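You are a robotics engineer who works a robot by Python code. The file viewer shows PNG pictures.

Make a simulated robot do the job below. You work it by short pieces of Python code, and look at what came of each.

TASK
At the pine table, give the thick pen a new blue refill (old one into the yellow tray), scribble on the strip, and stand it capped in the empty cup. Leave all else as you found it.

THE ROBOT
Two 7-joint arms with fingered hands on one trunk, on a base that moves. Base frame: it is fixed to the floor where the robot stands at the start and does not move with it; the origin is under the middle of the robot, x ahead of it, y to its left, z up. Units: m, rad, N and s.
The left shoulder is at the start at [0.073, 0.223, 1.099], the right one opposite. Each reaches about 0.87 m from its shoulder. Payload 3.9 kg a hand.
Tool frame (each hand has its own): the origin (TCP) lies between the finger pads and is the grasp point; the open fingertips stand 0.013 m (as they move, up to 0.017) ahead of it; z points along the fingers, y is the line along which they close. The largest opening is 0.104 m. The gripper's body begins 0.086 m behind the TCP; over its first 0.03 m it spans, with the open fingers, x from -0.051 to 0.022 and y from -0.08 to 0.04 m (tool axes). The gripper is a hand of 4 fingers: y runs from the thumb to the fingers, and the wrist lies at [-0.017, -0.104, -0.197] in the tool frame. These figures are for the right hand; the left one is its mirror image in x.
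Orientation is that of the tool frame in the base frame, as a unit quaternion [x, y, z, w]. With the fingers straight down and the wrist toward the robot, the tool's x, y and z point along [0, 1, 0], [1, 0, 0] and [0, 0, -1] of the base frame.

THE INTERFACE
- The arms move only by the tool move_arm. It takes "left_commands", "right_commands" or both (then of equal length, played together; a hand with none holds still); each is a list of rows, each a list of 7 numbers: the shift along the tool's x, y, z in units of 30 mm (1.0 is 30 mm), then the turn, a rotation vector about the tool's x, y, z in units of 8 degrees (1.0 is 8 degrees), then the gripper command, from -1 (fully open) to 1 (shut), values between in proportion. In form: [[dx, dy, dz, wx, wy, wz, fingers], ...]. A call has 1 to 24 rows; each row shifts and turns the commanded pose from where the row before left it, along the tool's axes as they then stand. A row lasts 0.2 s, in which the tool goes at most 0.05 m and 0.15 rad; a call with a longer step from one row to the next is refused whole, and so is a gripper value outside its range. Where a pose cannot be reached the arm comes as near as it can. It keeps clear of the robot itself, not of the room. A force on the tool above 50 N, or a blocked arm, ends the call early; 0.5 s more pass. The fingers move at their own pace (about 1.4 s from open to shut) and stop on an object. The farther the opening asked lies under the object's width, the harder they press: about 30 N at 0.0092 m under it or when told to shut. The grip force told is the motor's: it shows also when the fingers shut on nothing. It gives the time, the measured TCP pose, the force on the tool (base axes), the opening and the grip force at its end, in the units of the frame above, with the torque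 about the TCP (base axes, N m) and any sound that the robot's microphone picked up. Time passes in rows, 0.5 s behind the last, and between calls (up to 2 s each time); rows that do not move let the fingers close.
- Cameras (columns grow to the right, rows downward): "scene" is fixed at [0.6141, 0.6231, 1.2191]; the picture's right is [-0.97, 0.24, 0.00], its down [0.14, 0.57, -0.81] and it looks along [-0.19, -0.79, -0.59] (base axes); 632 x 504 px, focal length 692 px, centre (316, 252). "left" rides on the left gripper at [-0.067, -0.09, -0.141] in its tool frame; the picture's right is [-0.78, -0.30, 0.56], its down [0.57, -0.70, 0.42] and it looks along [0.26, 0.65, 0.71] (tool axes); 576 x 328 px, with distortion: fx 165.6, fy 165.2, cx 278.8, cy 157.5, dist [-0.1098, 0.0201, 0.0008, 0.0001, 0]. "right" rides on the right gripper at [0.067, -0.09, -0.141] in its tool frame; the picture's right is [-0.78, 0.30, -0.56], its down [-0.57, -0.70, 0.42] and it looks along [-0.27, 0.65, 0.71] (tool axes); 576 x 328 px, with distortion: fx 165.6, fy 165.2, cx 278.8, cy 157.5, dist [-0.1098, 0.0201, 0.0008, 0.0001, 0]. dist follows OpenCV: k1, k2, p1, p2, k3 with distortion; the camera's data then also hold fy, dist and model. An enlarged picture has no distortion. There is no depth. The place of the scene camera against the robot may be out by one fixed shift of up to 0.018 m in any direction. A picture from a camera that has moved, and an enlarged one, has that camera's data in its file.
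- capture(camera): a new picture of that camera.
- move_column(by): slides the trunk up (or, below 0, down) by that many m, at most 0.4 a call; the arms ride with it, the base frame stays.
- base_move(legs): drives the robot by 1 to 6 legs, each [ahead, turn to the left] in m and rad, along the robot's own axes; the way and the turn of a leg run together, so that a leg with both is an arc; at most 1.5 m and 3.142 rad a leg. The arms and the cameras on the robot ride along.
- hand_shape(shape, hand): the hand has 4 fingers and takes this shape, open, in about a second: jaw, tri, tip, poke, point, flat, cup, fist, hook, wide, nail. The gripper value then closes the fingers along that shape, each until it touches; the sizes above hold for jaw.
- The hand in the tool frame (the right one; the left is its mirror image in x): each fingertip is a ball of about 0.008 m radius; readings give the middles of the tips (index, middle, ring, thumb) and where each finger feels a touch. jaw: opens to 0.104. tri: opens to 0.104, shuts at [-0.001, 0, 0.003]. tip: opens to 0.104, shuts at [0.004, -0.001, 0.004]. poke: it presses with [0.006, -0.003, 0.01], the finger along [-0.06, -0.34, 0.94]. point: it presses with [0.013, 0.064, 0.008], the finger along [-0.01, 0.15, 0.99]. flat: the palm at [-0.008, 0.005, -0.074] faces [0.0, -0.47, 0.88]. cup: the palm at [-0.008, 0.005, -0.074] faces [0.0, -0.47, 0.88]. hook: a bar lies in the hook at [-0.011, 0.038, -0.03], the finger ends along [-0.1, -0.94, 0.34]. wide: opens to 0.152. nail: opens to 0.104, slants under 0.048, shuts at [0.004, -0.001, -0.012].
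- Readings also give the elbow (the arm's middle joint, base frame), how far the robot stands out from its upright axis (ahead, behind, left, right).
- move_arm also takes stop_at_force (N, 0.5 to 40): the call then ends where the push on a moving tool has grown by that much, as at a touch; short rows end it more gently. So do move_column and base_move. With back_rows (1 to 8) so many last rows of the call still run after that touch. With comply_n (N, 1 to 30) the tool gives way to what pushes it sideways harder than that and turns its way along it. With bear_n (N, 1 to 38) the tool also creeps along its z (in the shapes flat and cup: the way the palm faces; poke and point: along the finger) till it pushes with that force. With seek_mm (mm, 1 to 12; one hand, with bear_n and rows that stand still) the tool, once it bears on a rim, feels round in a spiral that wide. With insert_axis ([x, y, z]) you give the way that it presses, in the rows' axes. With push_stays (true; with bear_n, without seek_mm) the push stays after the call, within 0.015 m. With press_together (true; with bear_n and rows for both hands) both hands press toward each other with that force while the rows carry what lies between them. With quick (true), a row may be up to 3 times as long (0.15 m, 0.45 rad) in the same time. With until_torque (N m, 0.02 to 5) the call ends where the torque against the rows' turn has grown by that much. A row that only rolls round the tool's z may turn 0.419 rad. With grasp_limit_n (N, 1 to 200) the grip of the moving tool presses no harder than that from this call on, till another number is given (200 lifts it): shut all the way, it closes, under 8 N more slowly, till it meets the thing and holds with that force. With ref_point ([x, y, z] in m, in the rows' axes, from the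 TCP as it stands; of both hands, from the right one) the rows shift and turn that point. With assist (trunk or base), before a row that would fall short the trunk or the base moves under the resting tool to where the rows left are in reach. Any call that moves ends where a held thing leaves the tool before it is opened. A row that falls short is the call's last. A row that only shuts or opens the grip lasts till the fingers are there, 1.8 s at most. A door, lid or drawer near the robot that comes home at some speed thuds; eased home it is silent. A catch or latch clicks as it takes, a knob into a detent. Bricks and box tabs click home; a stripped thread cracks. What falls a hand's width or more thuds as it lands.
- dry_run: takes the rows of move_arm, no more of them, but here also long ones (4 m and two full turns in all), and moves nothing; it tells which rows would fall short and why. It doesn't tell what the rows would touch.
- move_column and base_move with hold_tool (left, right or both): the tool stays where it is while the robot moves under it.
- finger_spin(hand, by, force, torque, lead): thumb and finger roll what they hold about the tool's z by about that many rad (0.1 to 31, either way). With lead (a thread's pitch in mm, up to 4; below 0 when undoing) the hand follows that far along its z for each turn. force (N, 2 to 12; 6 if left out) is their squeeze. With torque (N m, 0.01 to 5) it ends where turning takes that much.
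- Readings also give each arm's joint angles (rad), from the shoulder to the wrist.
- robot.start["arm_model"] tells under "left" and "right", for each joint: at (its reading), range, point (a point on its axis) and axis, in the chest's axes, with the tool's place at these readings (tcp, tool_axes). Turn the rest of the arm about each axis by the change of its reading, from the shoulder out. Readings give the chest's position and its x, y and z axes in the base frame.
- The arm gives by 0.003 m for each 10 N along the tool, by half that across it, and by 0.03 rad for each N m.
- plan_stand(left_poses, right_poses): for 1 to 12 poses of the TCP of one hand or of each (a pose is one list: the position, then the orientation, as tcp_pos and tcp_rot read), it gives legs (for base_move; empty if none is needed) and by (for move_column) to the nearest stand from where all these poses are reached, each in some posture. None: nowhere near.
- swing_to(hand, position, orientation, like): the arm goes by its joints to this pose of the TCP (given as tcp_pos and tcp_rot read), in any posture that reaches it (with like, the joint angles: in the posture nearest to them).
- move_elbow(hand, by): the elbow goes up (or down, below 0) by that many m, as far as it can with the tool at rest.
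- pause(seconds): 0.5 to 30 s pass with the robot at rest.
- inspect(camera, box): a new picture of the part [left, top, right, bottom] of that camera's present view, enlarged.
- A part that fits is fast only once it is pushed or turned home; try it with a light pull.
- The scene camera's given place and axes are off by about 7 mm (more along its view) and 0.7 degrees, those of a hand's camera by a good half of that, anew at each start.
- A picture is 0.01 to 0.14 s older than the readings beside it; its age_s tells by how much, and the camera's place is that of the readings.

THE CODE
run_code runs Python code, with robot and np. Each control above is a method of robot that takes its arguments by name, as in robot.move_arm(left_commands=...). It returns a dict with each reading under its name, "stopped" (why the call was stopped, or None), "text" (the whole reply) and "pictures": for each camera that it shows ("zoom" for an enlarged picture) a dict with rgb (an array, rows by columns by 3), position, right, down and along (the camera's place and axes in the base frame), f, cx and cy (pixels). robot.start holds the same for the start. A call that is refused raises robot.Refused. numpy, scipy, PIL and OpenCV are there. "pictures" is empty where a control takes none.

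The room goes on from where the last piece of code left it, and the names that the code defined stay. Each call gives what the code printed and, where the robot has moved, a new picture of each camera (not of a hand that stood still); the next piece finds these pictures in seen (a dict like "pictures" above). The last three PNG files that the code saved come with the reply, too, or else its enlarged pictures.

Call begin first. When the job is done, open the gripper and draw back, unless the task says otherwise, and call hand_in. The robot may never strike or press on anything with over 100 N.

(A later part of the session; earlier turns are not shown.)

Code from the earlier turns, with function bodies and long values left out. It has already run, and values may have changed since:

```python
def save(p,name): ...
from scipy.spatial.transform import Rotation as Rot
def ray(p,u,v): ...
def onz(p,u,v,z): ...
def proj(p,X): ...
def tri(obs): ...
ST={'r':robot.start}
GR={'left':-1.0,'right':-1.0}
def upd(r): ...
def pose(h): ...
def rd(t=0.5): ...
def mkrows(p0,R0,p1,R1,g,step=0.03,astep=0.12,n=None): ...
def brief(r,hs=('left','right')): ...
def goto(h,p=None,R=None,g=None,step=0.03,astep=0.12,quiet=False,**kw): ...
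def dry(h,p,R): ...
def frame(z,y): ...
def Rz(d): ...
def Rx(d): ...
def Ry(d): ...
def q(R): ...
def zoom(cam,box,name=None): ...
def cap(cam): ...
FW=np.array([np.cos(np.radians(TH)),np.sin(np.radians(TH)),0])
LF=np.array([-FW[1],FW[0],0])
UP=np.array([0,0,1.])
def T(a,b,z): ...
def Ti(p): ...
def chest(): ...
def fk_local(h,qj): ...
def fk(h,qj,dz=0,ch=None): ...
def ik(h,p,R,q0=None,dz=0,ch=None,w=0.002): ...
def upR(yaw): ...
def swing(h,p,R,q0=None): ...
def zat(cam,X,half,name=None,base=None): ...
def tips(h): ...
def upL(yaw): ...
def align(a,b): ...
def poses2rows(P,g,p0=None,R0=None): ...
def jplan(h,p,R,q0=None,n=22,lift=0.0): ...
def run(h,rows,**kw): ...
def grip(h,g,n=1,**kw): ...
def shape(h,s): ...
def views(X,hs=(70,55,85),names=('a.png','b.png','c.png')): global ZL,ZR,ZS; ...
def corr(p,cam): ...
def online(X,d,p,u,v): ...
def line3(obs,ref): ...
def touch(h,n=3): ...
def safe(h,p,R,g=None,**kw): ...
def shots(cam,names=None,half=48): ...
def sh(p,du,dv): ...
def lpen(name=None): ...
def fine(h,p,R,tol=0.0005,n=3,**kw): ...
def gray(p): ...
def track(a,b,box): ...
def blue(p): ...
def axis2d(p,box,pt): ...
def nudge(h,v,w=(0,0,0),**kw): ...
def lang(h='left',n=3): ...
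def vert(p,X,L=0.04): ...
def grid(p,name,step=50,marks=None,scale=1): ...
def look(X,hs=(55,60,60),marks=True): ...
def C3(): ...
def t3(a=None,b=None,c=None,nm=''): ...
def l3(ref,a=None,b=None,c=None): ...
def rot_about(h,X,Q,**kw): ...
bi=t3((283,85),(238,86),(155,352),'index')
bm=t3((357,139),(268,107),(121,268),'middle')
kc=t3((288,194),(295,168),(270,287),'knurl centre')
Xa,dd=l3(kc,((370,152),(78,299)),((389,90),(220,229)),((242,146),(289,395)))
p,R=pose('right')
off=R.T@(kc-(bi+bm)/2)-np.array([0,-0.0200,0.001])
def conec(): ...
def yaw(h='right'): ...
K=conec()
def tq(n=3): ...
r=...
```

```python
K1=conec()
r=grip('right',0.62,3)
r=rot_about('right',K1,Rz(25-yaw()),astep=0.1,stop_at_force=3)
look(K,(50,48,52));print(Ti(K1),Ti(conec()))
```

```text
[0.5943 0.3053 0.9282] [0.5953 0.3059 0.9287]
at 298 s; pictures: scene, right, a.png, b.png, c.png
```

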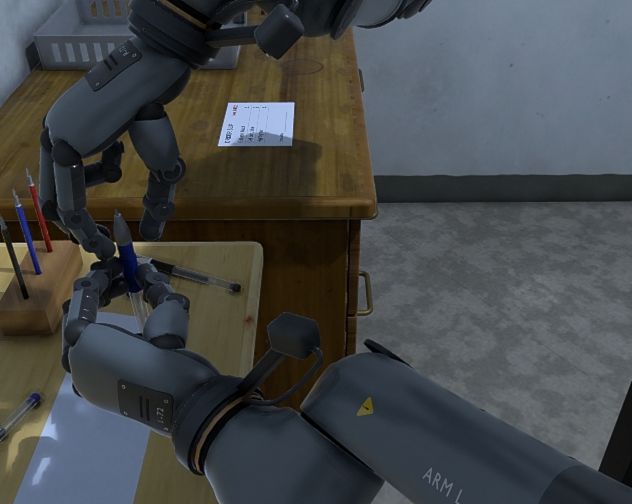

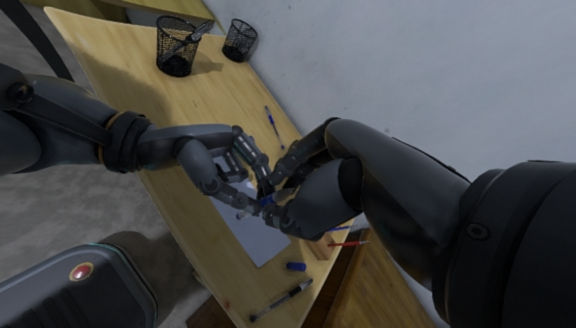

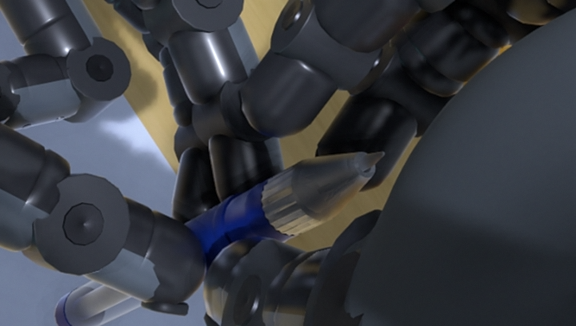

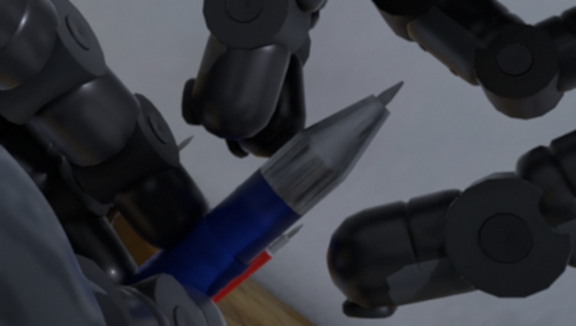

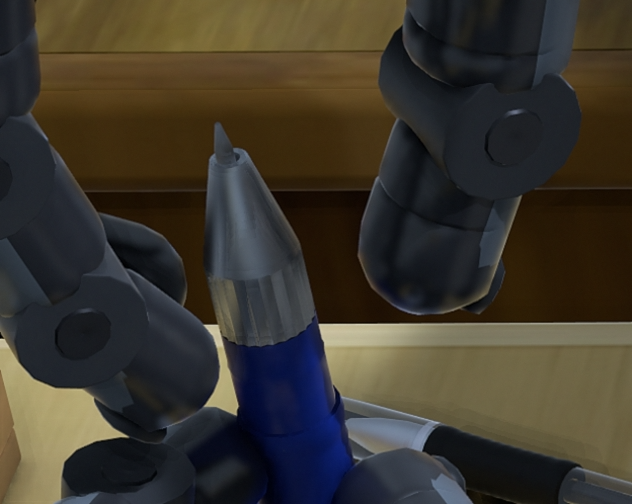

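```python
def cone_off(kR,kL,kS,biR=None):
    kc=t3(kR,kL,kS,'knurl centre');return kc
bi=t3((279,100),(233,99),(152,369),'index');bm=t3((355,150),(266,118),(120,280),'middle')
kc=t3((298,197),(302,173),(264,285),'knurl centre')
p,R=pose('right');off=R.T@(kc-(bi+bm)/2)-np.array([0,-0.0170,0.001]);print(off)
r=nudge('right',R@off)
r=rot_about('right',conec(),Rz(-25),astep=0.1,stop_at_force=3)
r=grip('left',1.0,1,grasp_limit_n=24)
r=grip('right',1.0,4,grasp_limit_n=22);touch('right',1);lang(n=1)
for i in range(4):
    r=rot_about('right',conec(),Rz(15),astep=0.09,stop_at_force=4)
    print(round(yaw()),r['right_contact_force'],r['right_torque'][2],r['left_torque'][2],r['right_grip_force'],r.get('right_touch'),[l for l in r['text'].split('\n') if 'heard' in l])
    if r['stopped']:break
touch('right',1);lang(n=1)
look(K,(50,48,52))
```

```text
index [0.605  0.3211 0.9285] res [1.4 1.6 0.6] in right [ 8.3 16.1  4.3]
middle [0.6133 0.303  0.9288] res [1.3 1.6 0.5] in right [-11.6  16.1   3.9]
knurl centre [0.5952 0.3042 0.9286] res [1.9 2.2 0.4] in right [-3.   0.2  4.1]
[-0.0013  0.0011 -0.001 ]
  index tip [6.9 3.4 2.2] touch-tip [-5.6  0.4  6.3] ang 86.0
  middle tip [-10.4   8.7   5. ] touch-tip [ 3.3 -1.8  2.4] ang 53.0
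  thumb tip [ 1.5 -6.7  1.7] touch-tip [-2.9  5.7  0. ] ang 0.0
  gap 0.0007 gf 21.9 F [0.16, -1.5, 0.25]
angles [18. 18. 18.] mean 17.8 gap 0.0036 gf 24.1
15 [0.7, -0.6, 0.0] -0.07 0.07 22.0 [[0.0027, 0.0048, 0.0098], [-0.0072, 0.0072, 0.0086], None, [-0.0002, -0.0002, 0.0014]] []
30 [0.4, -1.4, -0.7] -0.04 0.04 21.6 [[0.003, 0.0061, 0.0103], [-0.0085, 0.0048, 0.0072], None, [0.0014, -0.0016, 0.0011]] []
STOPPED stopped in row 3 (left hand): the held thing left the tool; the commanded pose is now the measured one
42 [0.4, -0.7, -0.3] 0.03 -0.01 5.2 [[0.0029, 0.0098, 0.0055], [-0.0076, 0.0092, 0.0053], None, [-0.0006, 0.004, 0.0042]] []
  index tip [7.2 7.2 3.6] touch-tip [-3.9  2.1  3.6] ang 60.0
  middle tip [-10.9   2.5   1.9] touch-tip [3.4 5.3 4.6] ang 41.0
  thumb tip [ 1.5 -2.1  0.6] touch-tip [-2.7  4.7  5.2] ang 48.0
  gap 0.0 gf 8.4 F [0.15, 0.22, 0.14]
code47:7: RuntimeWarning: Mean of empty slice
  a=np.nanmean(A,0);print('angles',a.round(0),'mean',((a[0]+a[1])/4+a[2]/2).round(1),'gap',r[h+'_finger_gap'],'gf',r[h+'_grip_force']);return (a[0]+a[1])/4+a[2]/2
angles [nan nan nan] mean nan gap 0.0001 gf 23.9
at 308 s; pictures: scene, right, left, a.png, b.png, c.png
```

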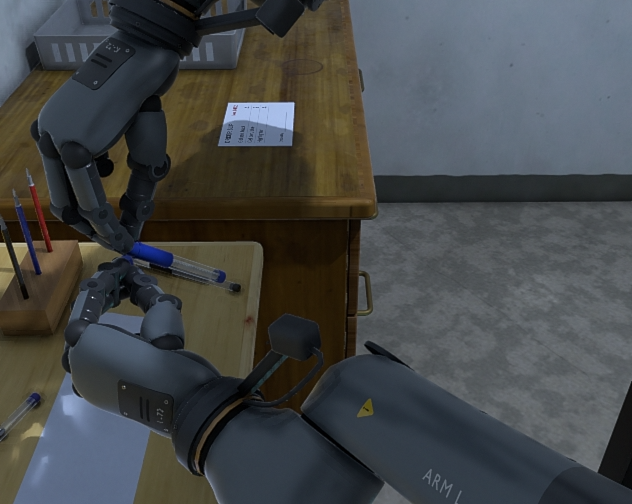

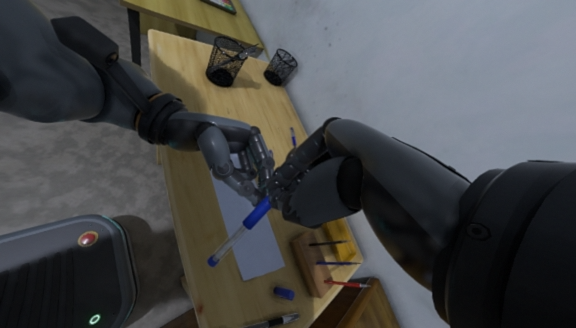

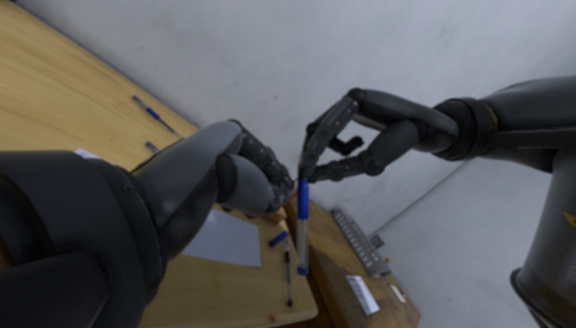

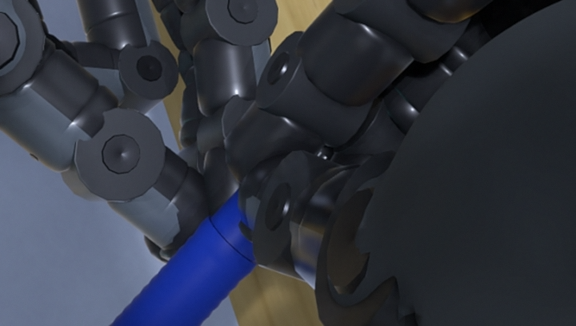

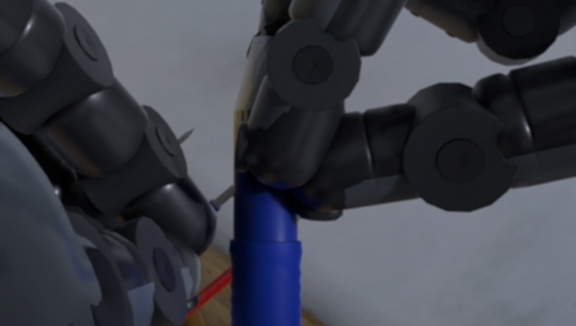

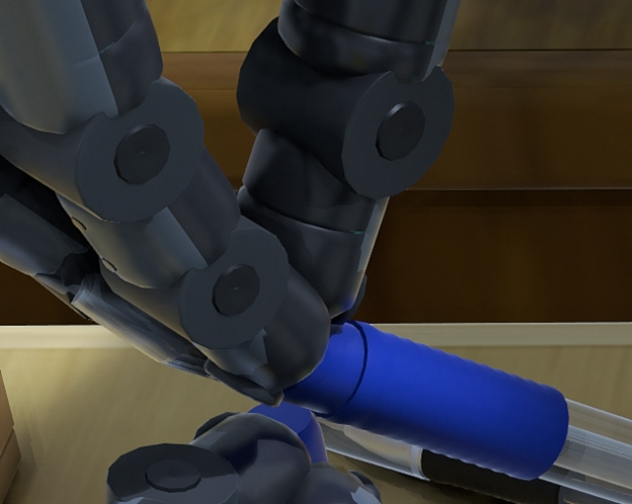

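```python
look(T(0.57,0.27,0.90),(90,80,100))
r=ST['r'];print(r['text'])
```

```text
time: 308.0
left_tcp_pos: [0.6488, 0.1771, 0.8952]
left_tcp_rot: [0.549, 0.454, -0.487, 0.506]
left_contact_force: [0.0, 0.0, 0.0]
left_mean force: [0.15, 0.07, 0.04]
left_torque: [-0.02, -0.01, -0.03]
left_finger_gap: 0.0001
left_grip_force: 23.9
left_shape: tri
left_fingertips: [[-0.0077, 0.0057, 0.003], [0.0108, 0.0004, 0.0023], [0.0303, -0.0052, -0.0633], [0.0002, -0.002, 0.001]]
left_joint angles: [0.19, 0.84, -1.176, 1.857, 1.14, 0.562, 0.906]
left_elbow: [0.4279, 0.6444, 1.0632]
right_tcp_pos: [0.6446, 0.1721, 0.9329]
right_tcp_rot: [0.501, 0.865, 0.005, -0.001]
right_contact_force: [-0.6, -0.7, 0.6]
right_mean force: [-0.13, -0.11, 0.08]
right_torque: [-0.02, 0.03, 0.0]
right_finger_gap: 0.0
right_grip_force: 12.5
right_shape: tri
right_fingertips: [[0.0069, 0.0055, 0.0042], [-0.0109, 0.0025, 0.0019], [-0.0294, -0.0057, -0.0596], [0.0008, -0.0018, -0.0007]]
right_touch: [[0.0036, 0.0093, 0.009], [-0.0069, 0.0084, 0.0072], -, [-0.0011, 0.0, 0.0076]]
right_joint angles: [0.398, 0.686, -0.953, 2.231, 0.4, -1.216, 0.564]
right_elbow: [0.334, -0.1485, 1.0572]
trunk travel left (down, up): [-0.722, 0.218]
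robot x, y, heading: [0.2114, 0.2626, -0.209]
stands out: [0.502, 0.242, 0.492, 0.452]
chest position: [0.2106, 0.2629, 1.2695]
chest axes: [[0.979, -0.204, -0.0001], [0.204, 0.979, -0.0001], [0.0001, 0.0, 1.0]]
at 308 s; pictures: a.png, b.png, c.png
```

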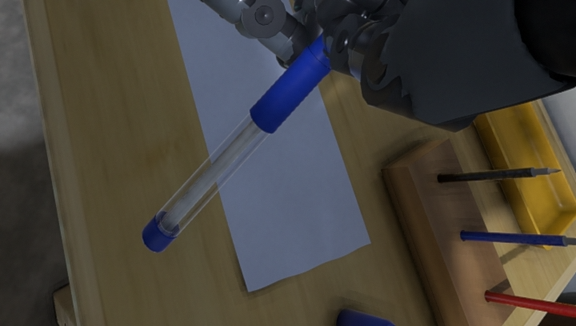

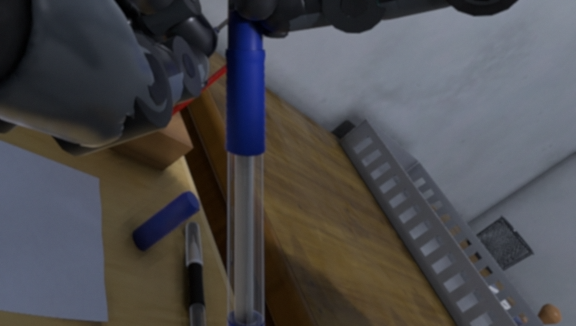

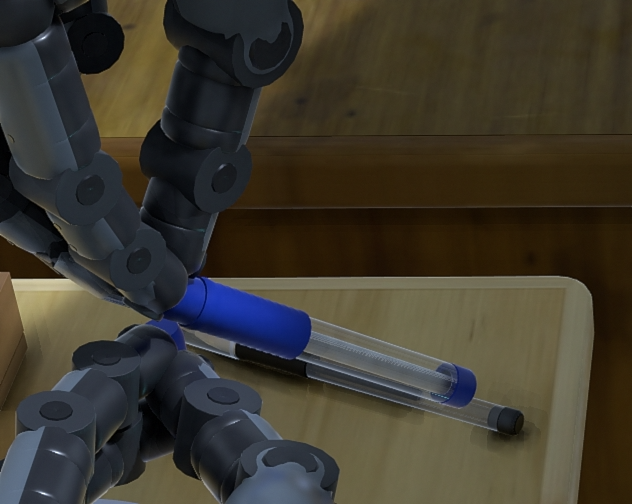

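```python
g1=t3((322,55),(246,54),(195,301),'grip top');g2=t3((266,116),(246,150),(297,336),'grip end');tl=t3((154,238),None,(466,387),'tail')
Xa,dd=l3(g1,((322,55),(154,238)),((246,54),(246,320)),((195,301),(466,387)))
p,R=pose('right');print(R.T@dd,yaw())
```

```text
grip top [0.5883 0.3026 0.915 ] res [1.1 1.9 1.1] in right [ 1.  -5.7 17.8]
grip end [0.5679 0.2896 0.8949] res [2.2 3.  1.2] in right [  5.  -29.6  37.8]
tail [0.5274 0.2631 0.8556] res [2.3 2.3] in right [ 12.2 -77.8  76.8]
axis [0.589  0.3021 0.9146] [0.6579 0.4069 0.6337] [-0. -0.  0.] [1.55 0.77 0.01]
[-0.1355  0.7657 -0.6288] 42.1404692405844
at 308 s; pictures: none, as the robot has not moved
```

```python
pl,Rl=pose('left');pr,Rr=pose('right')
GR['left']=0.5
Lr=mkrows(pl,Rl,pl+T(-0.01,0.03,-0.005),Rl,1.0,n=2)+mkrows(pl,Rl,pl+T(-0.03,0.10,0.005),Rl,0.5,n=5)
Rr_=[[0,0,0,0,0,0,1.0]]*3+mkrows(pr,Rr,pr+T(0.03,0,-0.01),Rr,1.0,n=3)+mkrows(pr,Rr,pr+T(0.055,0,-0.085),Rr,1.0,n=7)
Lr+= [[0,0,0,0,0,0,0.5]]*(len(Rr_)-len(Lr))
r=upd(robot.move_arm(left_commands=Lr,right_commands=Rr_,grasp_limit_n=8));brief(r);print(r['right_fingertips'])
look(T(0.65,0.28,0.81),(90,70,100))
```

```text
left p [0.6373 0.3129 0.894 ] q [ 0.549  0.454 -0.487  0.506] F [1.0, -0.4, -0.3] T [-0.01, 0.01, 0.0] gap 0.0252 gf 0.0
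right p [0.7277 0.1539 0.8367] q [ 0.501  0.865  0.005 -0.002] F [0.6, 0.2, 0.7] T [0.0, 0.0, -0.01] gap 0.0011 gf 7.4
  > right_touch: [[0.0028, 0.0087, 0.0094], [-0.0067, 0.0074, 0.006], -, [-0.0014, -0.0003, 0.0069]]
[[0.0073, 0.0072, 0.0041], [-0.0111, 0.0022, 0.0017], [-0.03, -0.0047, -0.0636], [0.0008, -0.0018, -0.0007]]
at 311 s; pictures: scene, right, left, a.png, b.png, c.png
```

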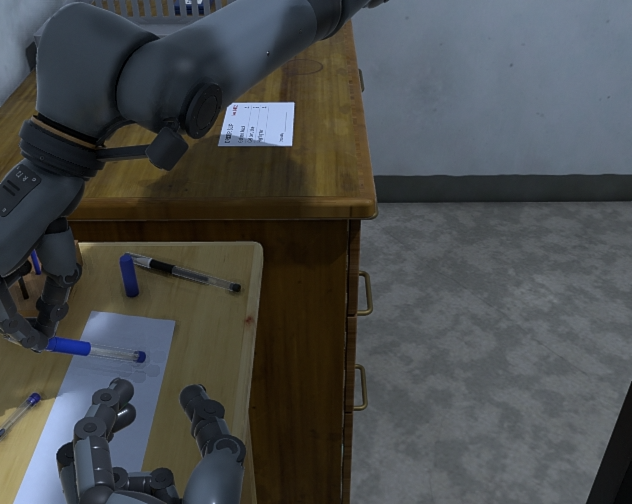

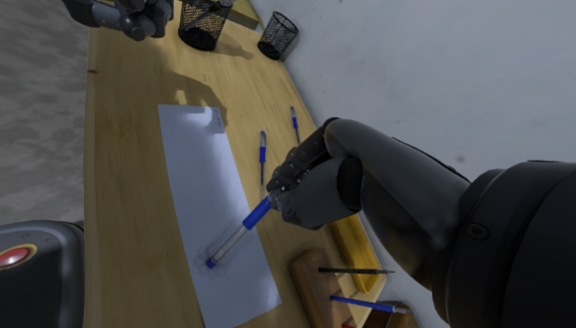

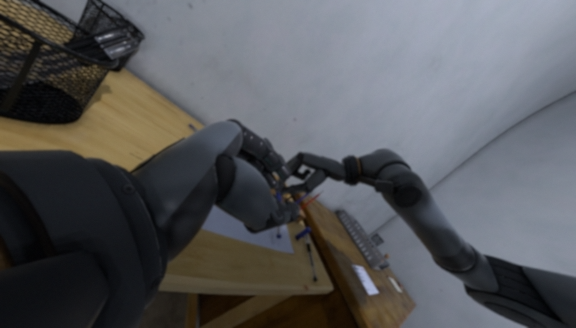

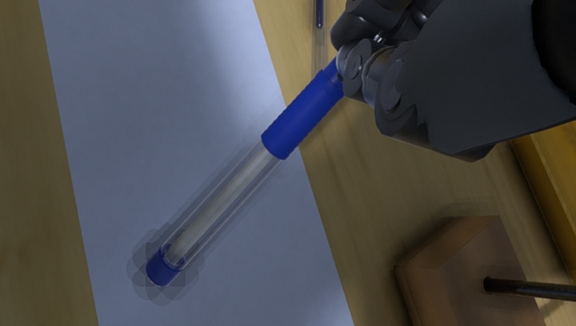

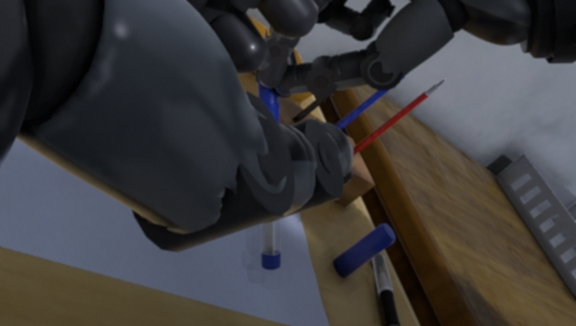

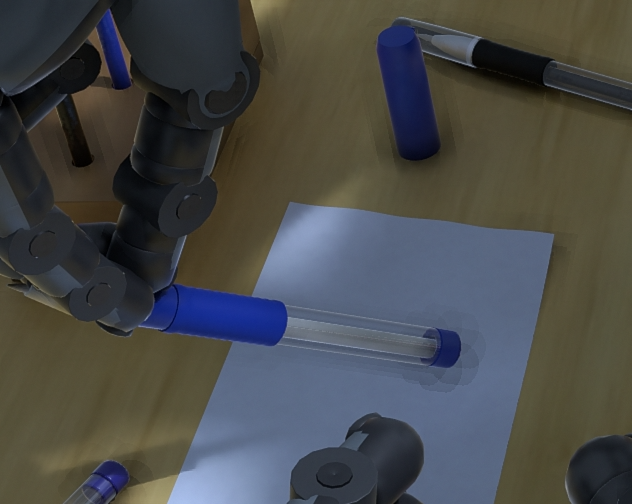

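```python
u_t=np.array([-0.1355,0.7657,-0.6288]);g_t=np.array([1,-5.7,17.8])/1000
p,R=pose('right')
Rn=Rz(15)@align(R@u_t,UP)@R
pn=T(0.605,0.30,0.866)-Rn@g_t
print(ik('right',pn,Rn))
P=[]
w=Rot.from_matrix(Rn@R.T).as_rotvec();tail_t=g_t-0.09*u_t;t0=p+R@tail_t;t1=pn+Rn@tail_t
for s in np.linspace(0,1,21)[1:]:
    Rs=Rot.from_rotvec(w*s).as_matrix()@R;P.append((t0+(t1-t0)*s-Rs@tail_t,Rs))
rows=poses2rows(P,1.0,p,R);t=robot.dry_run(right_commands=rows)['text'];print(Ti(t0),Ti(t1),t)
assert 'every row' in t
r=goto('left',T(0.565,0.42,0.86),upL(-82),quiet=True)
r=run('right',rows,stop_at_force=3)
look(T(0.605,0.30,0.85),(90,65,90))
```

```text
(array([-0.0972,  0.7046, -0.8462,  1.8903,  0.123 ,  0.2501,  0.1133]), np.float64(2.5746544841783845e-06), np.float64(0.6230069594434844), array([ 0.2144, -0.0912,  1.0343]))
[0.614  0.2659 0.7619] [0.605 0.3   0.776] every row is in reach
right fingertips at the last pose, as now bent (base frame): [[0.648, 0.168, 0.885], [0.655, 0.151, 0.886], [0.624, 0.104, 0.924], [0.645, 0.158, 0.882]]
right p [0.6459 0.1567 0.8832] q [0.346 0.834 0.362 0.23 ] F [-0.1, 0.5, 0.1] T [-0.03, 0.03, 0.0] gap 0.0014 gf 7.8
  > right_touch: [[0.0032, 0.0094, 0.0096], [-0.0068, 0.0065, 0.0056], -, [-0.0019, -0.0006, 0.0075]]
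[-0.108, 0.696, -0.833, 1.888, 0.07, 0.25, 0.161]
at 316 s; pictures: scene, right, left, a.png, b.png, c.png
```

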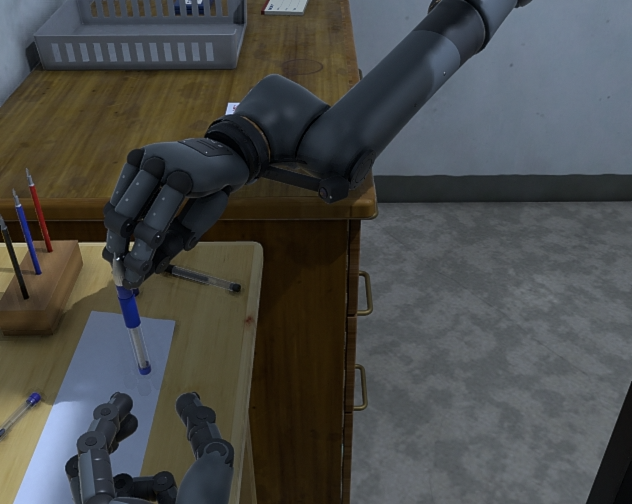

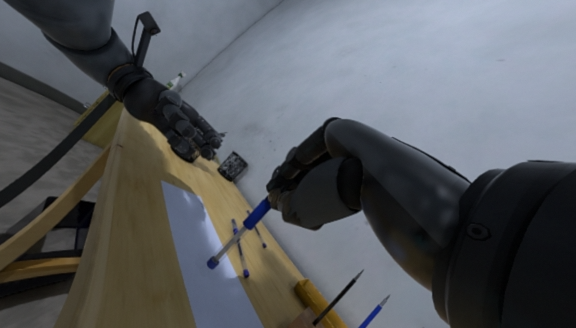

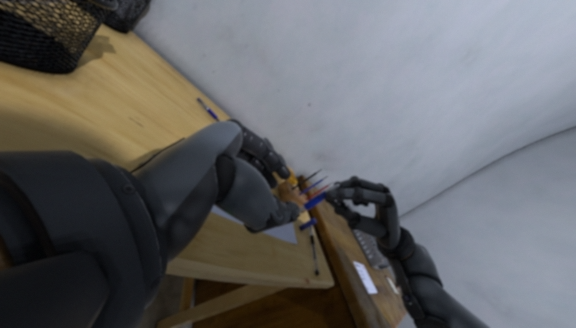

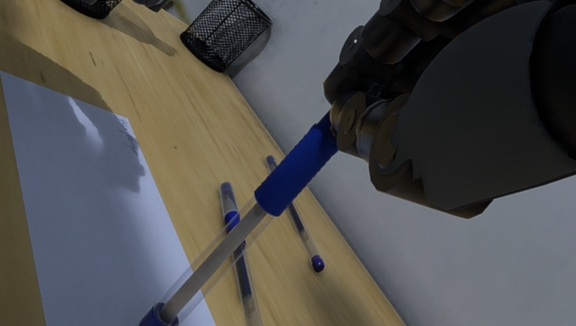

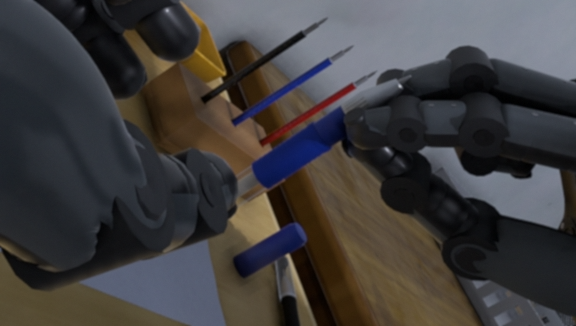

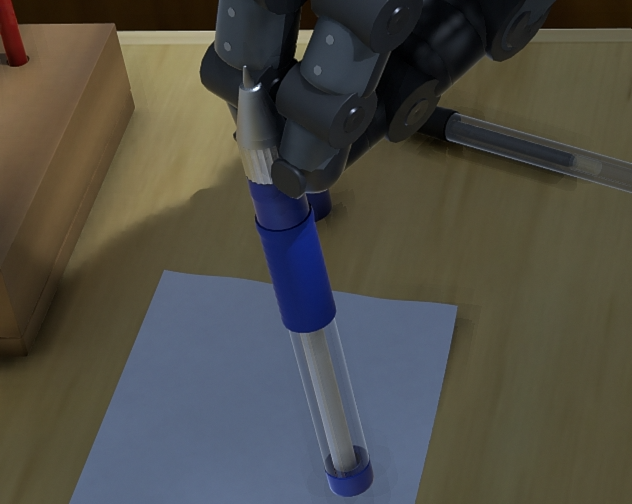

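```python
g1=t3((325,135),(326,130),(284,218),'grip top');g2=t3((270,201),(263,173),(310,318),'grip end')
Xa,dd=l3((g1+g2)/2,((325,135),(165,314)),((326,130),(240,188)),((284,218),(351,483)))
Rn=align(UP,dd)@upL(-82)
G2=((g1+g2)/2+Xa)/2-0.001*dd
pt=G2-Rn@np.array([0,-0.001,0.003])
r=goto('left',pt-0.03*Rn[:,2],Rn,g=0.5,step=0.015,quiet=True)
r=goto('left',pt,Rn,step=0.005,stop_at_force=2)
look(G2,(60,50,55));print(r['left_fingertips'])
```

```text
grip top [0.6061 0.2994 0.8673] res [2.9 4.5 2.5] in right [ 0.5 -4.6 19.4]
grip end [0.6055 0.2971 0.8347] res [2.3 4.1 2.4] in right [  4.  -31.1  38.4]
axis [0.6057 0.2989 0.851 ] [0.0288 0.0314 0.9991] [ 0.4 -2.1  2.1] [1.41 1.   0.01]
left p [0.6557 0.1665 0.8507] q [-0.502 -0.484  0.533 -0.479] F [-0.3, -0.9, 0.2] T [0.02, 0.01, 0.04] gap 0.0252 gf 0.0
  > right_touch: [[0.0026, 0.0085, 0.0099], [-0.0074, 0.0063, 0.006], -, [-0.0025, -0.0007, 0.0061]]
  err mm [-0.9723  0.9114  0.8396] deg 0.21
[[-0.009, 0.0214, 0.0039], [0.0111, 0.021, 0.0042], [0.0298, -0.007, -0.0537], [0.0006, -0.0225, 0.0032]]
at 320 s; pictures: scene, left, a.png, b.png, c.png
```

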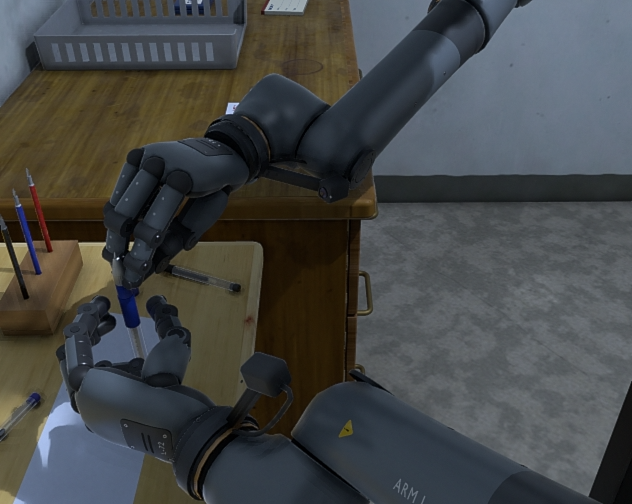

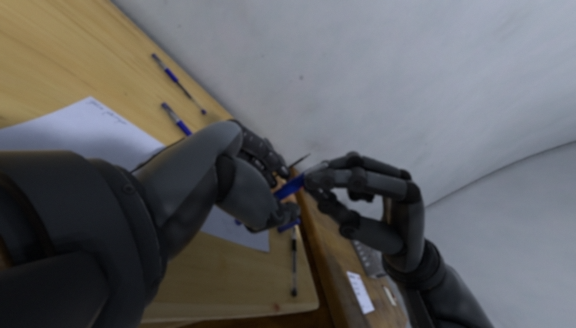

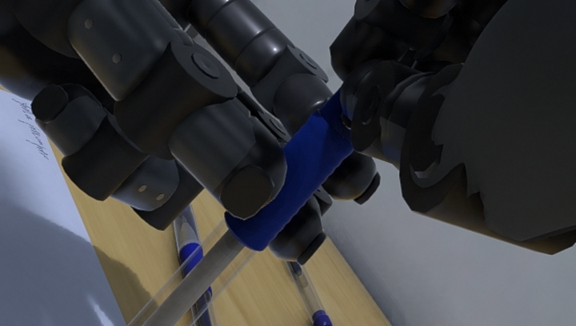

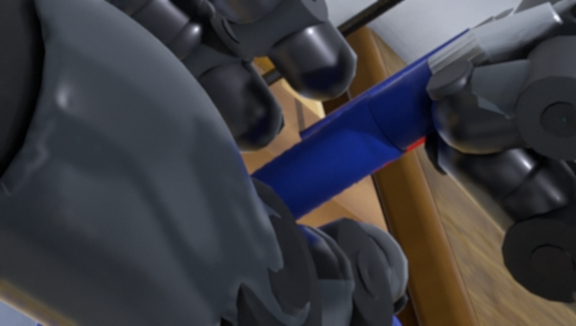

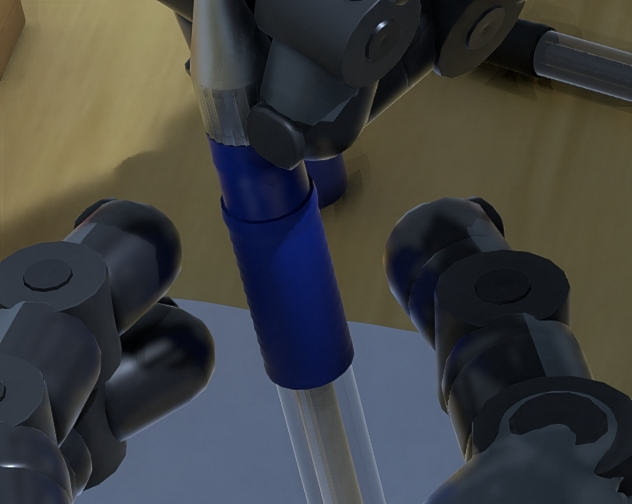

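```python
r=grip('left',0.7,1)
r=grip('left',1.0,4,grasp_limit_n=6);a=lang();brief(r)
print(r['left_fingertips'])
look(G2,(60,50,55))
```

```text
angles [-2.  2.  7.] mean 3.5 gap 0.0125 gf 6.4
left p [0.6558 0.1667 0.8503] q [-0.503 -0.484  0.534 -0.477] F [0.8, 0.3, 0.1] T [0.01, -0.01, -0.03] gap 0.0123 gf 5.7
right p [0.6461 0.157  0.8831] q [0.346 0.834 0.362 0.23 ] F [-0.1, -0.4, 0.2] T [0.02, -0.04, 0.04] gap 0.0014 gf 7.9
  > left_touch: [[-0.0081, 0.0066, 0.0027], [0.0112, 0.0067, 0.0038], -, [-0.0002, -0.0058, 0.0036]]
  > right_touch: [[0.0035, 0.0095, 0.0101], [-0.007, 0.006, 0.0062], -, [-0.0015, -0.001, 0.0069]]
[[-0.0076, 0.012, 0.0032], [0.0113, 0.013, 0.003], [0.0299, -0.0079, -0.0605], [-0.0007, -0.0129, 0.0024]]
at 324 s; pictures: scene, left, a.png, b.png, c.png
```

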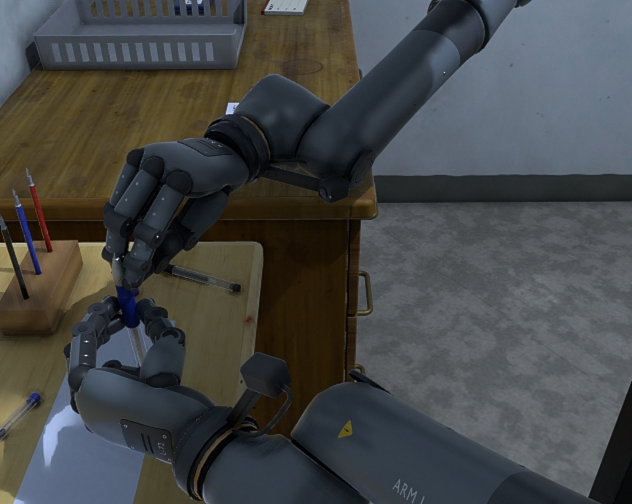

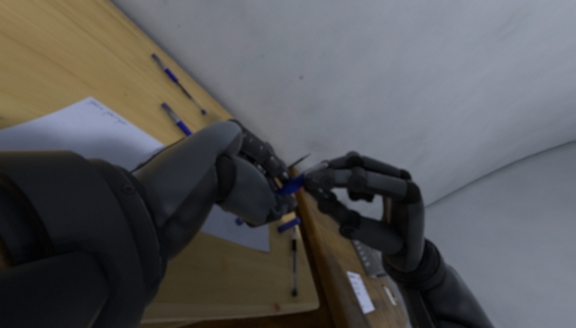

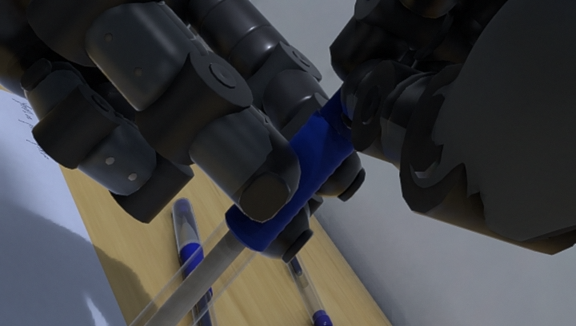

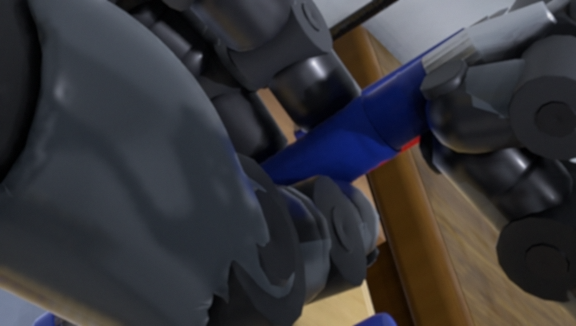

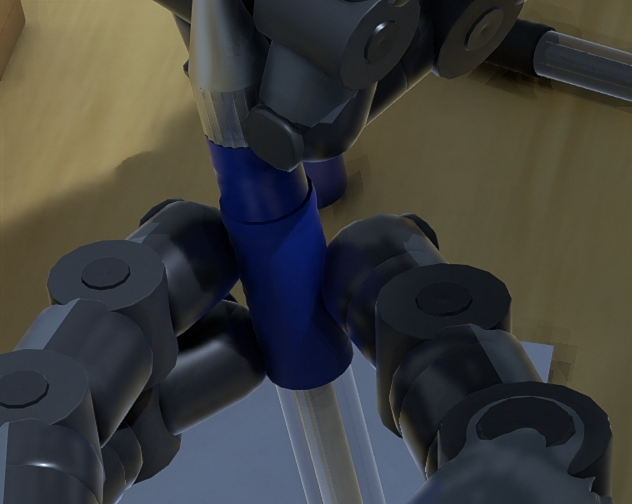

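```python
r=grip('left',1.0,2,grasp_limit_n=11)
r=grip('right',1.0,2,grasp_limit_n=1.5);brief(r,('right',))
p,R=pose('right');n=R@np.array([0,0.63,0.77]);n[2]=0;n/=np.linalg.norm(n)
for i in range(3):
    r=nudge('right',-0.003*n+0.001*UP,stop_at_force=3);print(r['right_contact_force'],r.get('right_touch'),r['stopped'])
a=lang(n=1)
look(G2+0.02*UP,(60,50,55))
```

```text
right p [0.6462 0.1568 0.883 ] q [0.346 0.834 0.362 0.23 ] F [-0.3, -0.9, -0.9] T [-0.01, -0.02, -0.05] gap 0.0001 gf 1.8
  > left_touch: [[-0.008, 0.0057, 0.0038], [0.0112, 0.0073, 0.0032], -, [0.0, -0.0065, 0.0032]]
  > right_touch: [[0.0031, 0.0086, 0.0098], [-0.0071, 0.006, 0.0069], -, -]
[1.1, -0.5, -1.8] [[0.0018, 0.0109, 0.0095], [-0.0065, 0.0081, 0.0084], None, None] None
[2.8, 0.9, -3.8] [[0.0035, 0.0108, 0.01], [-0.007, 0.0089, 0.008], None, None] None
[2.8, 0.6, -5.4] [[0.0034, 0.0125, 0.0096], [-0.0068, 0.0143, 0.004], None, None] None
angles [-6.  5.  9.] mean 4.1 gap 0.0097 gf 10.7
at 328 s; pictures: scene, right, a.png, b.png, c.png
```

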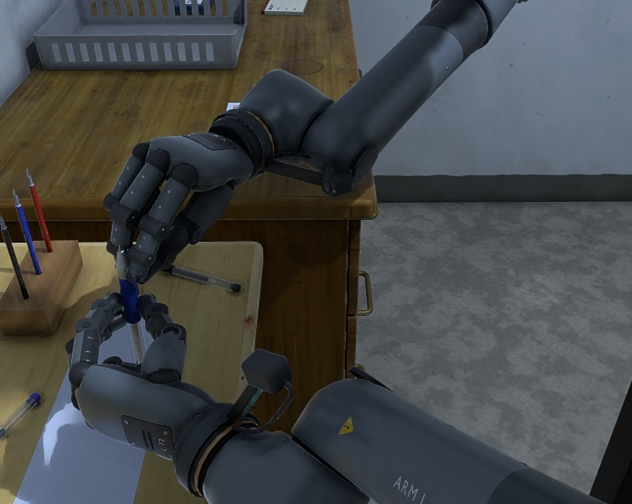

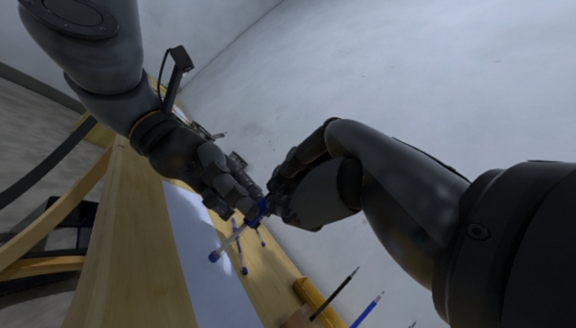

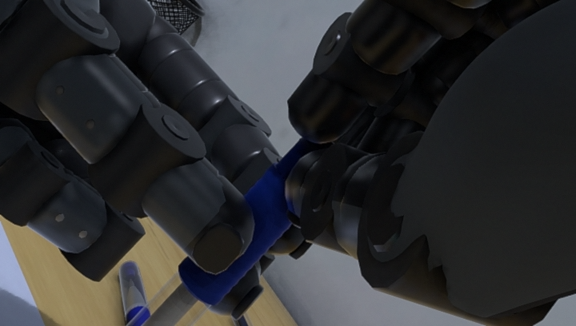

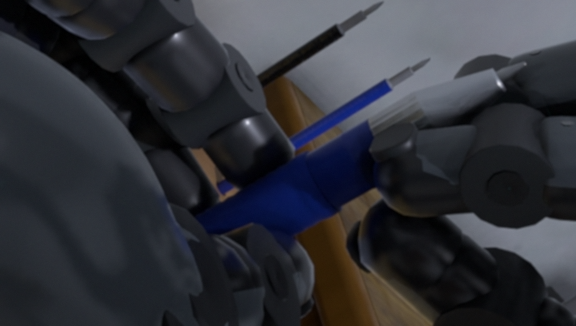

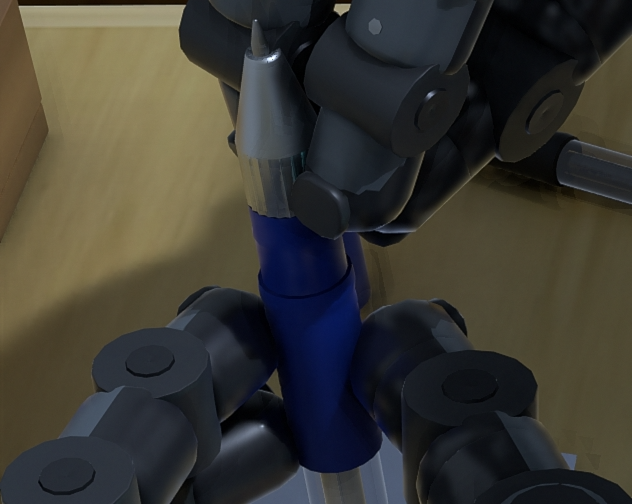

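```python
def F(h='right'):
    r=ST['r'];return (np.array(r['right_contact_force'])-np.array(r['left_contact_force']))/2
r=nudge('right',0.005*n);print(F(),r.get('right_touch'))
for i in range(8):
    f=F();v=np.array([f[0],f[1],0])*0.0012
    r=nudge('right',v+0.002*UP);print(F(),r.get('right_touch'),r['right_fingertips'][:2],r['left_touch'][3],r['stopped'])
    if not r.get('right_touch') or abs(F()[2])>11 or r['stopped']:break
a=lang(n=1)
look(G2+0.02*UP,(60,50,55))
```

```text
[ 1.65  0.4  -3.2 ] [[0.0035, 0.0111, 0.0096], [-0.0069, 0.0082, 0.0082], None, None]
[ 0.95 -0.4  -4.55] [[0.0029, 0.0093, 0.0099], [-0.0072, 0.0072, 0.0079], None, None] [[0.0073, 0.0074, 0.0041], [-0.0108, 0.0035, 0.002]] [-0.0014, -0.006, 0.0031] None
[ 0.8  0.  -6.9] [[0.003, 0.0092, 0.0094], [-0.0068, 0.0066, 0.0072], None, None] [[0.0063, 0.0062, 0.0042], [-0.0107, 0.0022, 0.0024]] [-0.001, -0.0058, 0.0032] None
[ 0.75  0.45 -8.55] [[0.0036, 0.0093, 0.0094], [-0.0072, 0.0057, 0.007], None, None] [[0.0063, 0.0062, 0.0042], [-0.0106, 0.0025, 0.0014]] [-0.0003, -0.0057, 0.003] None
[ 1.4  -0.15 -6.8 ] [[0.0025, 0.0093, 0.0078], [-0.0066, 0.0048, 0.0069], None, None] [[0.0069, 0.0049, 0.0039], [-0.0111, 0.0006, 0.0017]] [-0.001, -0.0057, 0.0026] None
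[  0.4    0.15 -12.25] [[0.0029, 0.009, 0.008], [-0.007, 0.0045, 0.0071], None, None] [[0.0069, 0.0049, 0.0039], [-0.0111, 0.0006, 0.0017]] [-0.0021, -0.0057, 0.0031] None
angles [-8. -8. 10.] mean 0.9 gap 0.0079 gf 11.1
at 332 s; pictures: scene, right, left, a.png, b.png, c.png
```

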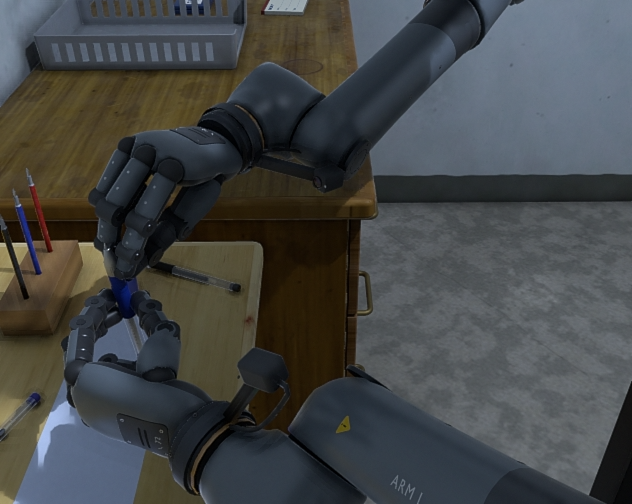

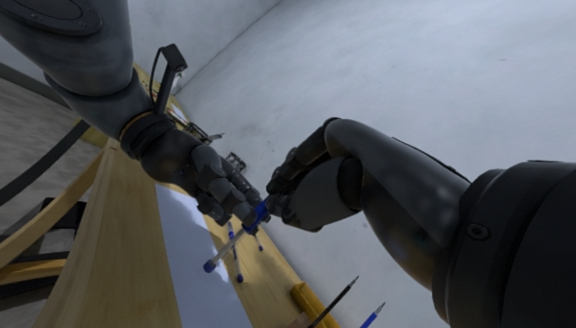

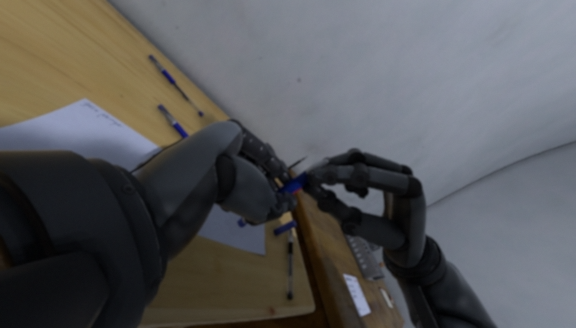

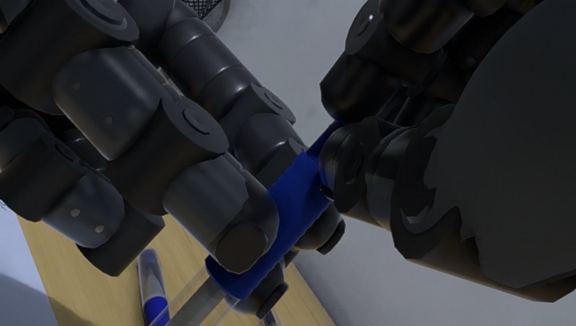

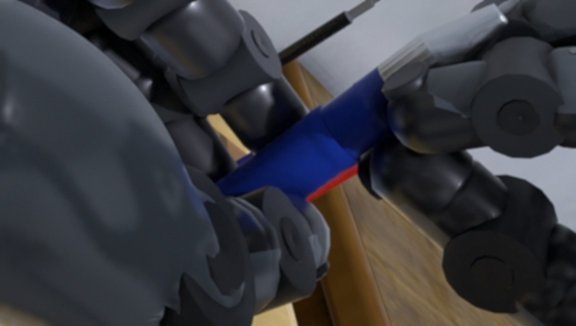

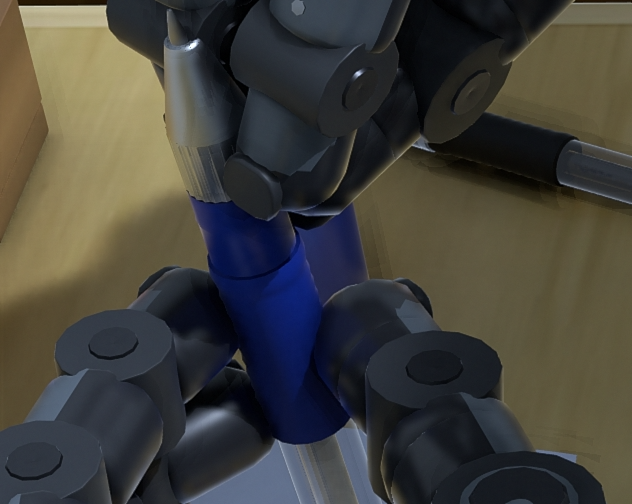

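```python
r=nudge('right',-0.008*UP-0.003*FW);print(F(),r.get('right_touch'),r['right_fingertips'][:2])
r=nudge('right',np.array([0,0,F()[2]*0.0008]));print(F(),r.get('right_touch'),r['right_fingertips'][:2])
for g,dy in ((0.85,0.005),(0.75,0.003),(0.65,0.003),(0.55,0.003),(0.45,0.003),(0.3,0.004)):
    GR['right']=g;p,R=pose('right');f=F()
    v=-dy*R[:,1]+np.array([f[0]*0.0008,f[1]*0.0008,f[2]*0.0005])
    rows=mkrows(p,R,p+v,R,g,n=1)+[[0,0,0,0,0,0,g]]
    r=upd(robot.move_arm(right_commands=rows,grasp_limit_n=10));print(g,F(),r.get('right_touch'),r['right_fingertips'][:2],r['stopped'])
    if not r.get('right_touch') or np.linalg.norm(F())>8:break
a=lang(n=1)
look(G2+0.02*UP,(60,50,55))
```

```text
[ 1.   -0.9  -5.85] [[0.0028, 0.0094, 0.0084], [-0.0069, 0.0059, 0.0064], None, None] [[0.0064, 0.0073, 0.0042], [-0.011, 0.0029, 0.0005]]
[ 0.2  -0.75 -0.45] [[0.0028, 0.0109, 0.0084], [-0.0067, 0.0073, 0.0078], None, None] [[0.006, 0.0082, 0.0036], [-0.0111, 0.003, 0.0022]]
0.85 [-0.7  -0.35  0.15] [[0.0038, 0.0172, 0.009], [-0.0069, 0.0166, 0.0063], None, None] [[0.0082, 0.0148, 0.0053], [-0.0111, 0.0101, 0.0027]] None
0.75 [-0.3   0.7   0.15] [[0.0039, 0.0202, 0.009], [-0.0071, 0.0213, 0.0063], None, None] [[0.0084, 0.017, 0.0046], [-0.0111, 0.0163, 0.0037]] None
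0.65 [0.45 0.75 0.4 ] [[0.0045, 0.0213, 0.0106], [-0.0068, 0.0235, 0.0046], None, None] [[0.0078, 0.0186, 0.0042], [-0.0113, 0.0175, 0.0045]] None
0.55 [0.3  0.95 0.95] [[0.0035, 0.0232, 0.0107], [-0.008, 0.0244, 0.0044], None, None] [[0.0088, 0.0206, 0.004], [-0.0102, 0.0212, 0.0036]] None
0.45 [0.6  0.95 1.5 ] [[0.0046, 0.0248, 0.011], [-0.007, 0.0269, 0.0047], None, None] [[0.0092, 0.0231, 0.0045], [-0.0115, 0.0227, 0.0033]] None
0.3 [ 0.55 -0.05  0.8 ] [[0.0054, 0.0296, 0.0089], [-0.0062, 0.0323, 0.0046], None, None] [[0.0092, 0.027, 0.0039], [-0.0108, 0.0303, 0.0041]] None
angles [ 4.  0. -6.] mean -2.3 gap 0.0076 gf 10.8
at 339 s; pictures: scene, right, left, a.png, b.png, c.png
```

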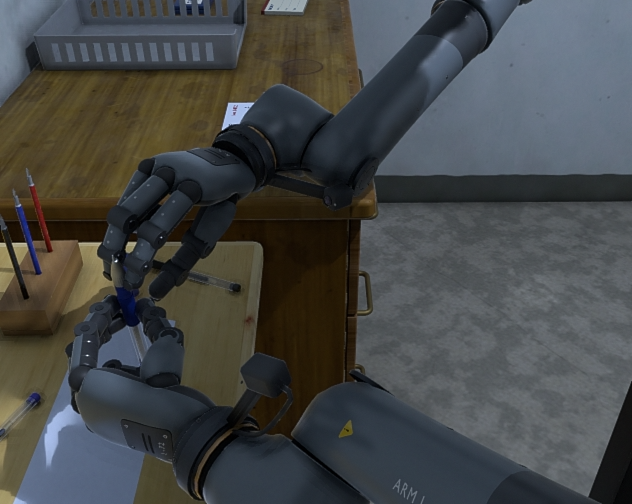

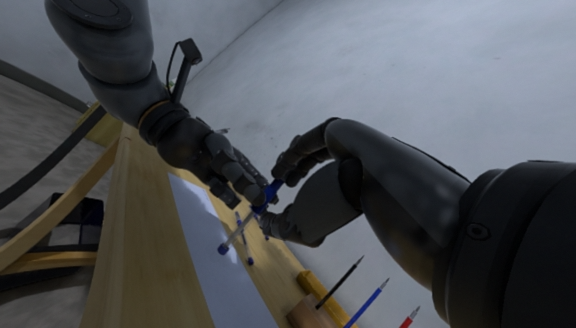

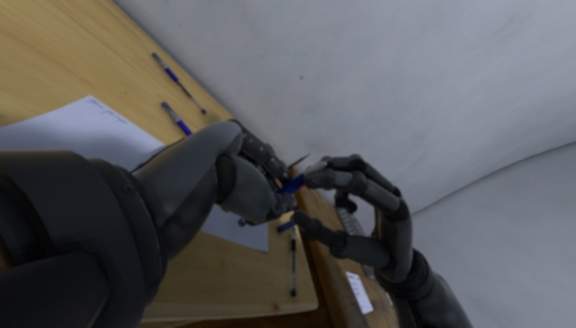

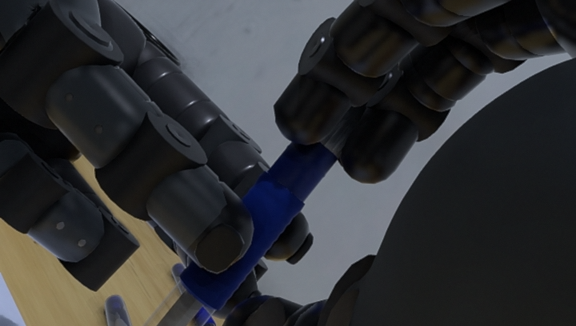

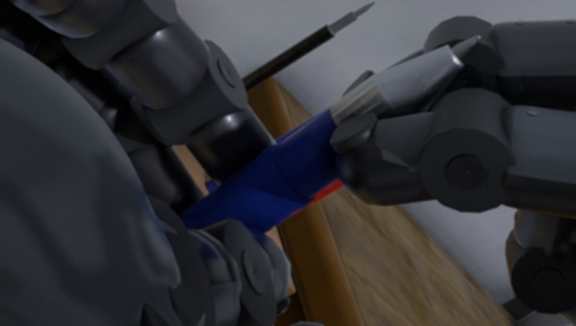

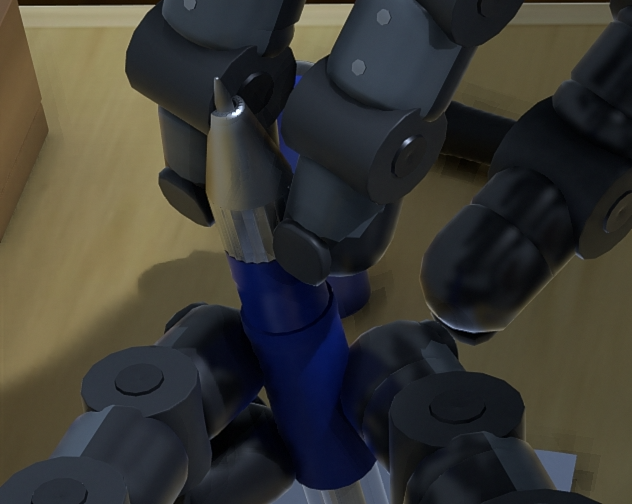

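```python
g=0.0;GR['right']=g;p,R=pose('right')
r=upd(robot.move_arm(right_commands=mkrows(p,R,p-0.007*R[:,1],R,0.15,n=1)[:1]+[[0,0,0,0,0,0,0.0]]*2));print(F(),r.get('right_touch'),r['right_fingertips'][:2])
for i in range(4):
    r=nudge('right',-0.003*n);print(F(),r.get('right_touch'))
    if not r.get('right_touch') or np.linalg.norm(F())>2.5:break
a=lang(n=1)
look(G2+0.02*UP,(60,50,55))
```

```text
[ 0.75 -0.35  0.2 ] [None, [-0.0075, 0.04, 0.0079], None, None] [[0.0098, 0.0341, 0.0043], [-0.0111, 0.0356, 0.0035]]
[ 0.65 -0.8   0.1 ] [None, [-0.0066, 0.0394, 0.0093], None, None]
[ 0.65 -0.3  -0.3 ] None
angles [-2.  2.  5.] mean 2.3 gap 0.0096 gf 11.2
at 342 s; pictures: scene, right, a.png, b.png, c.png
```

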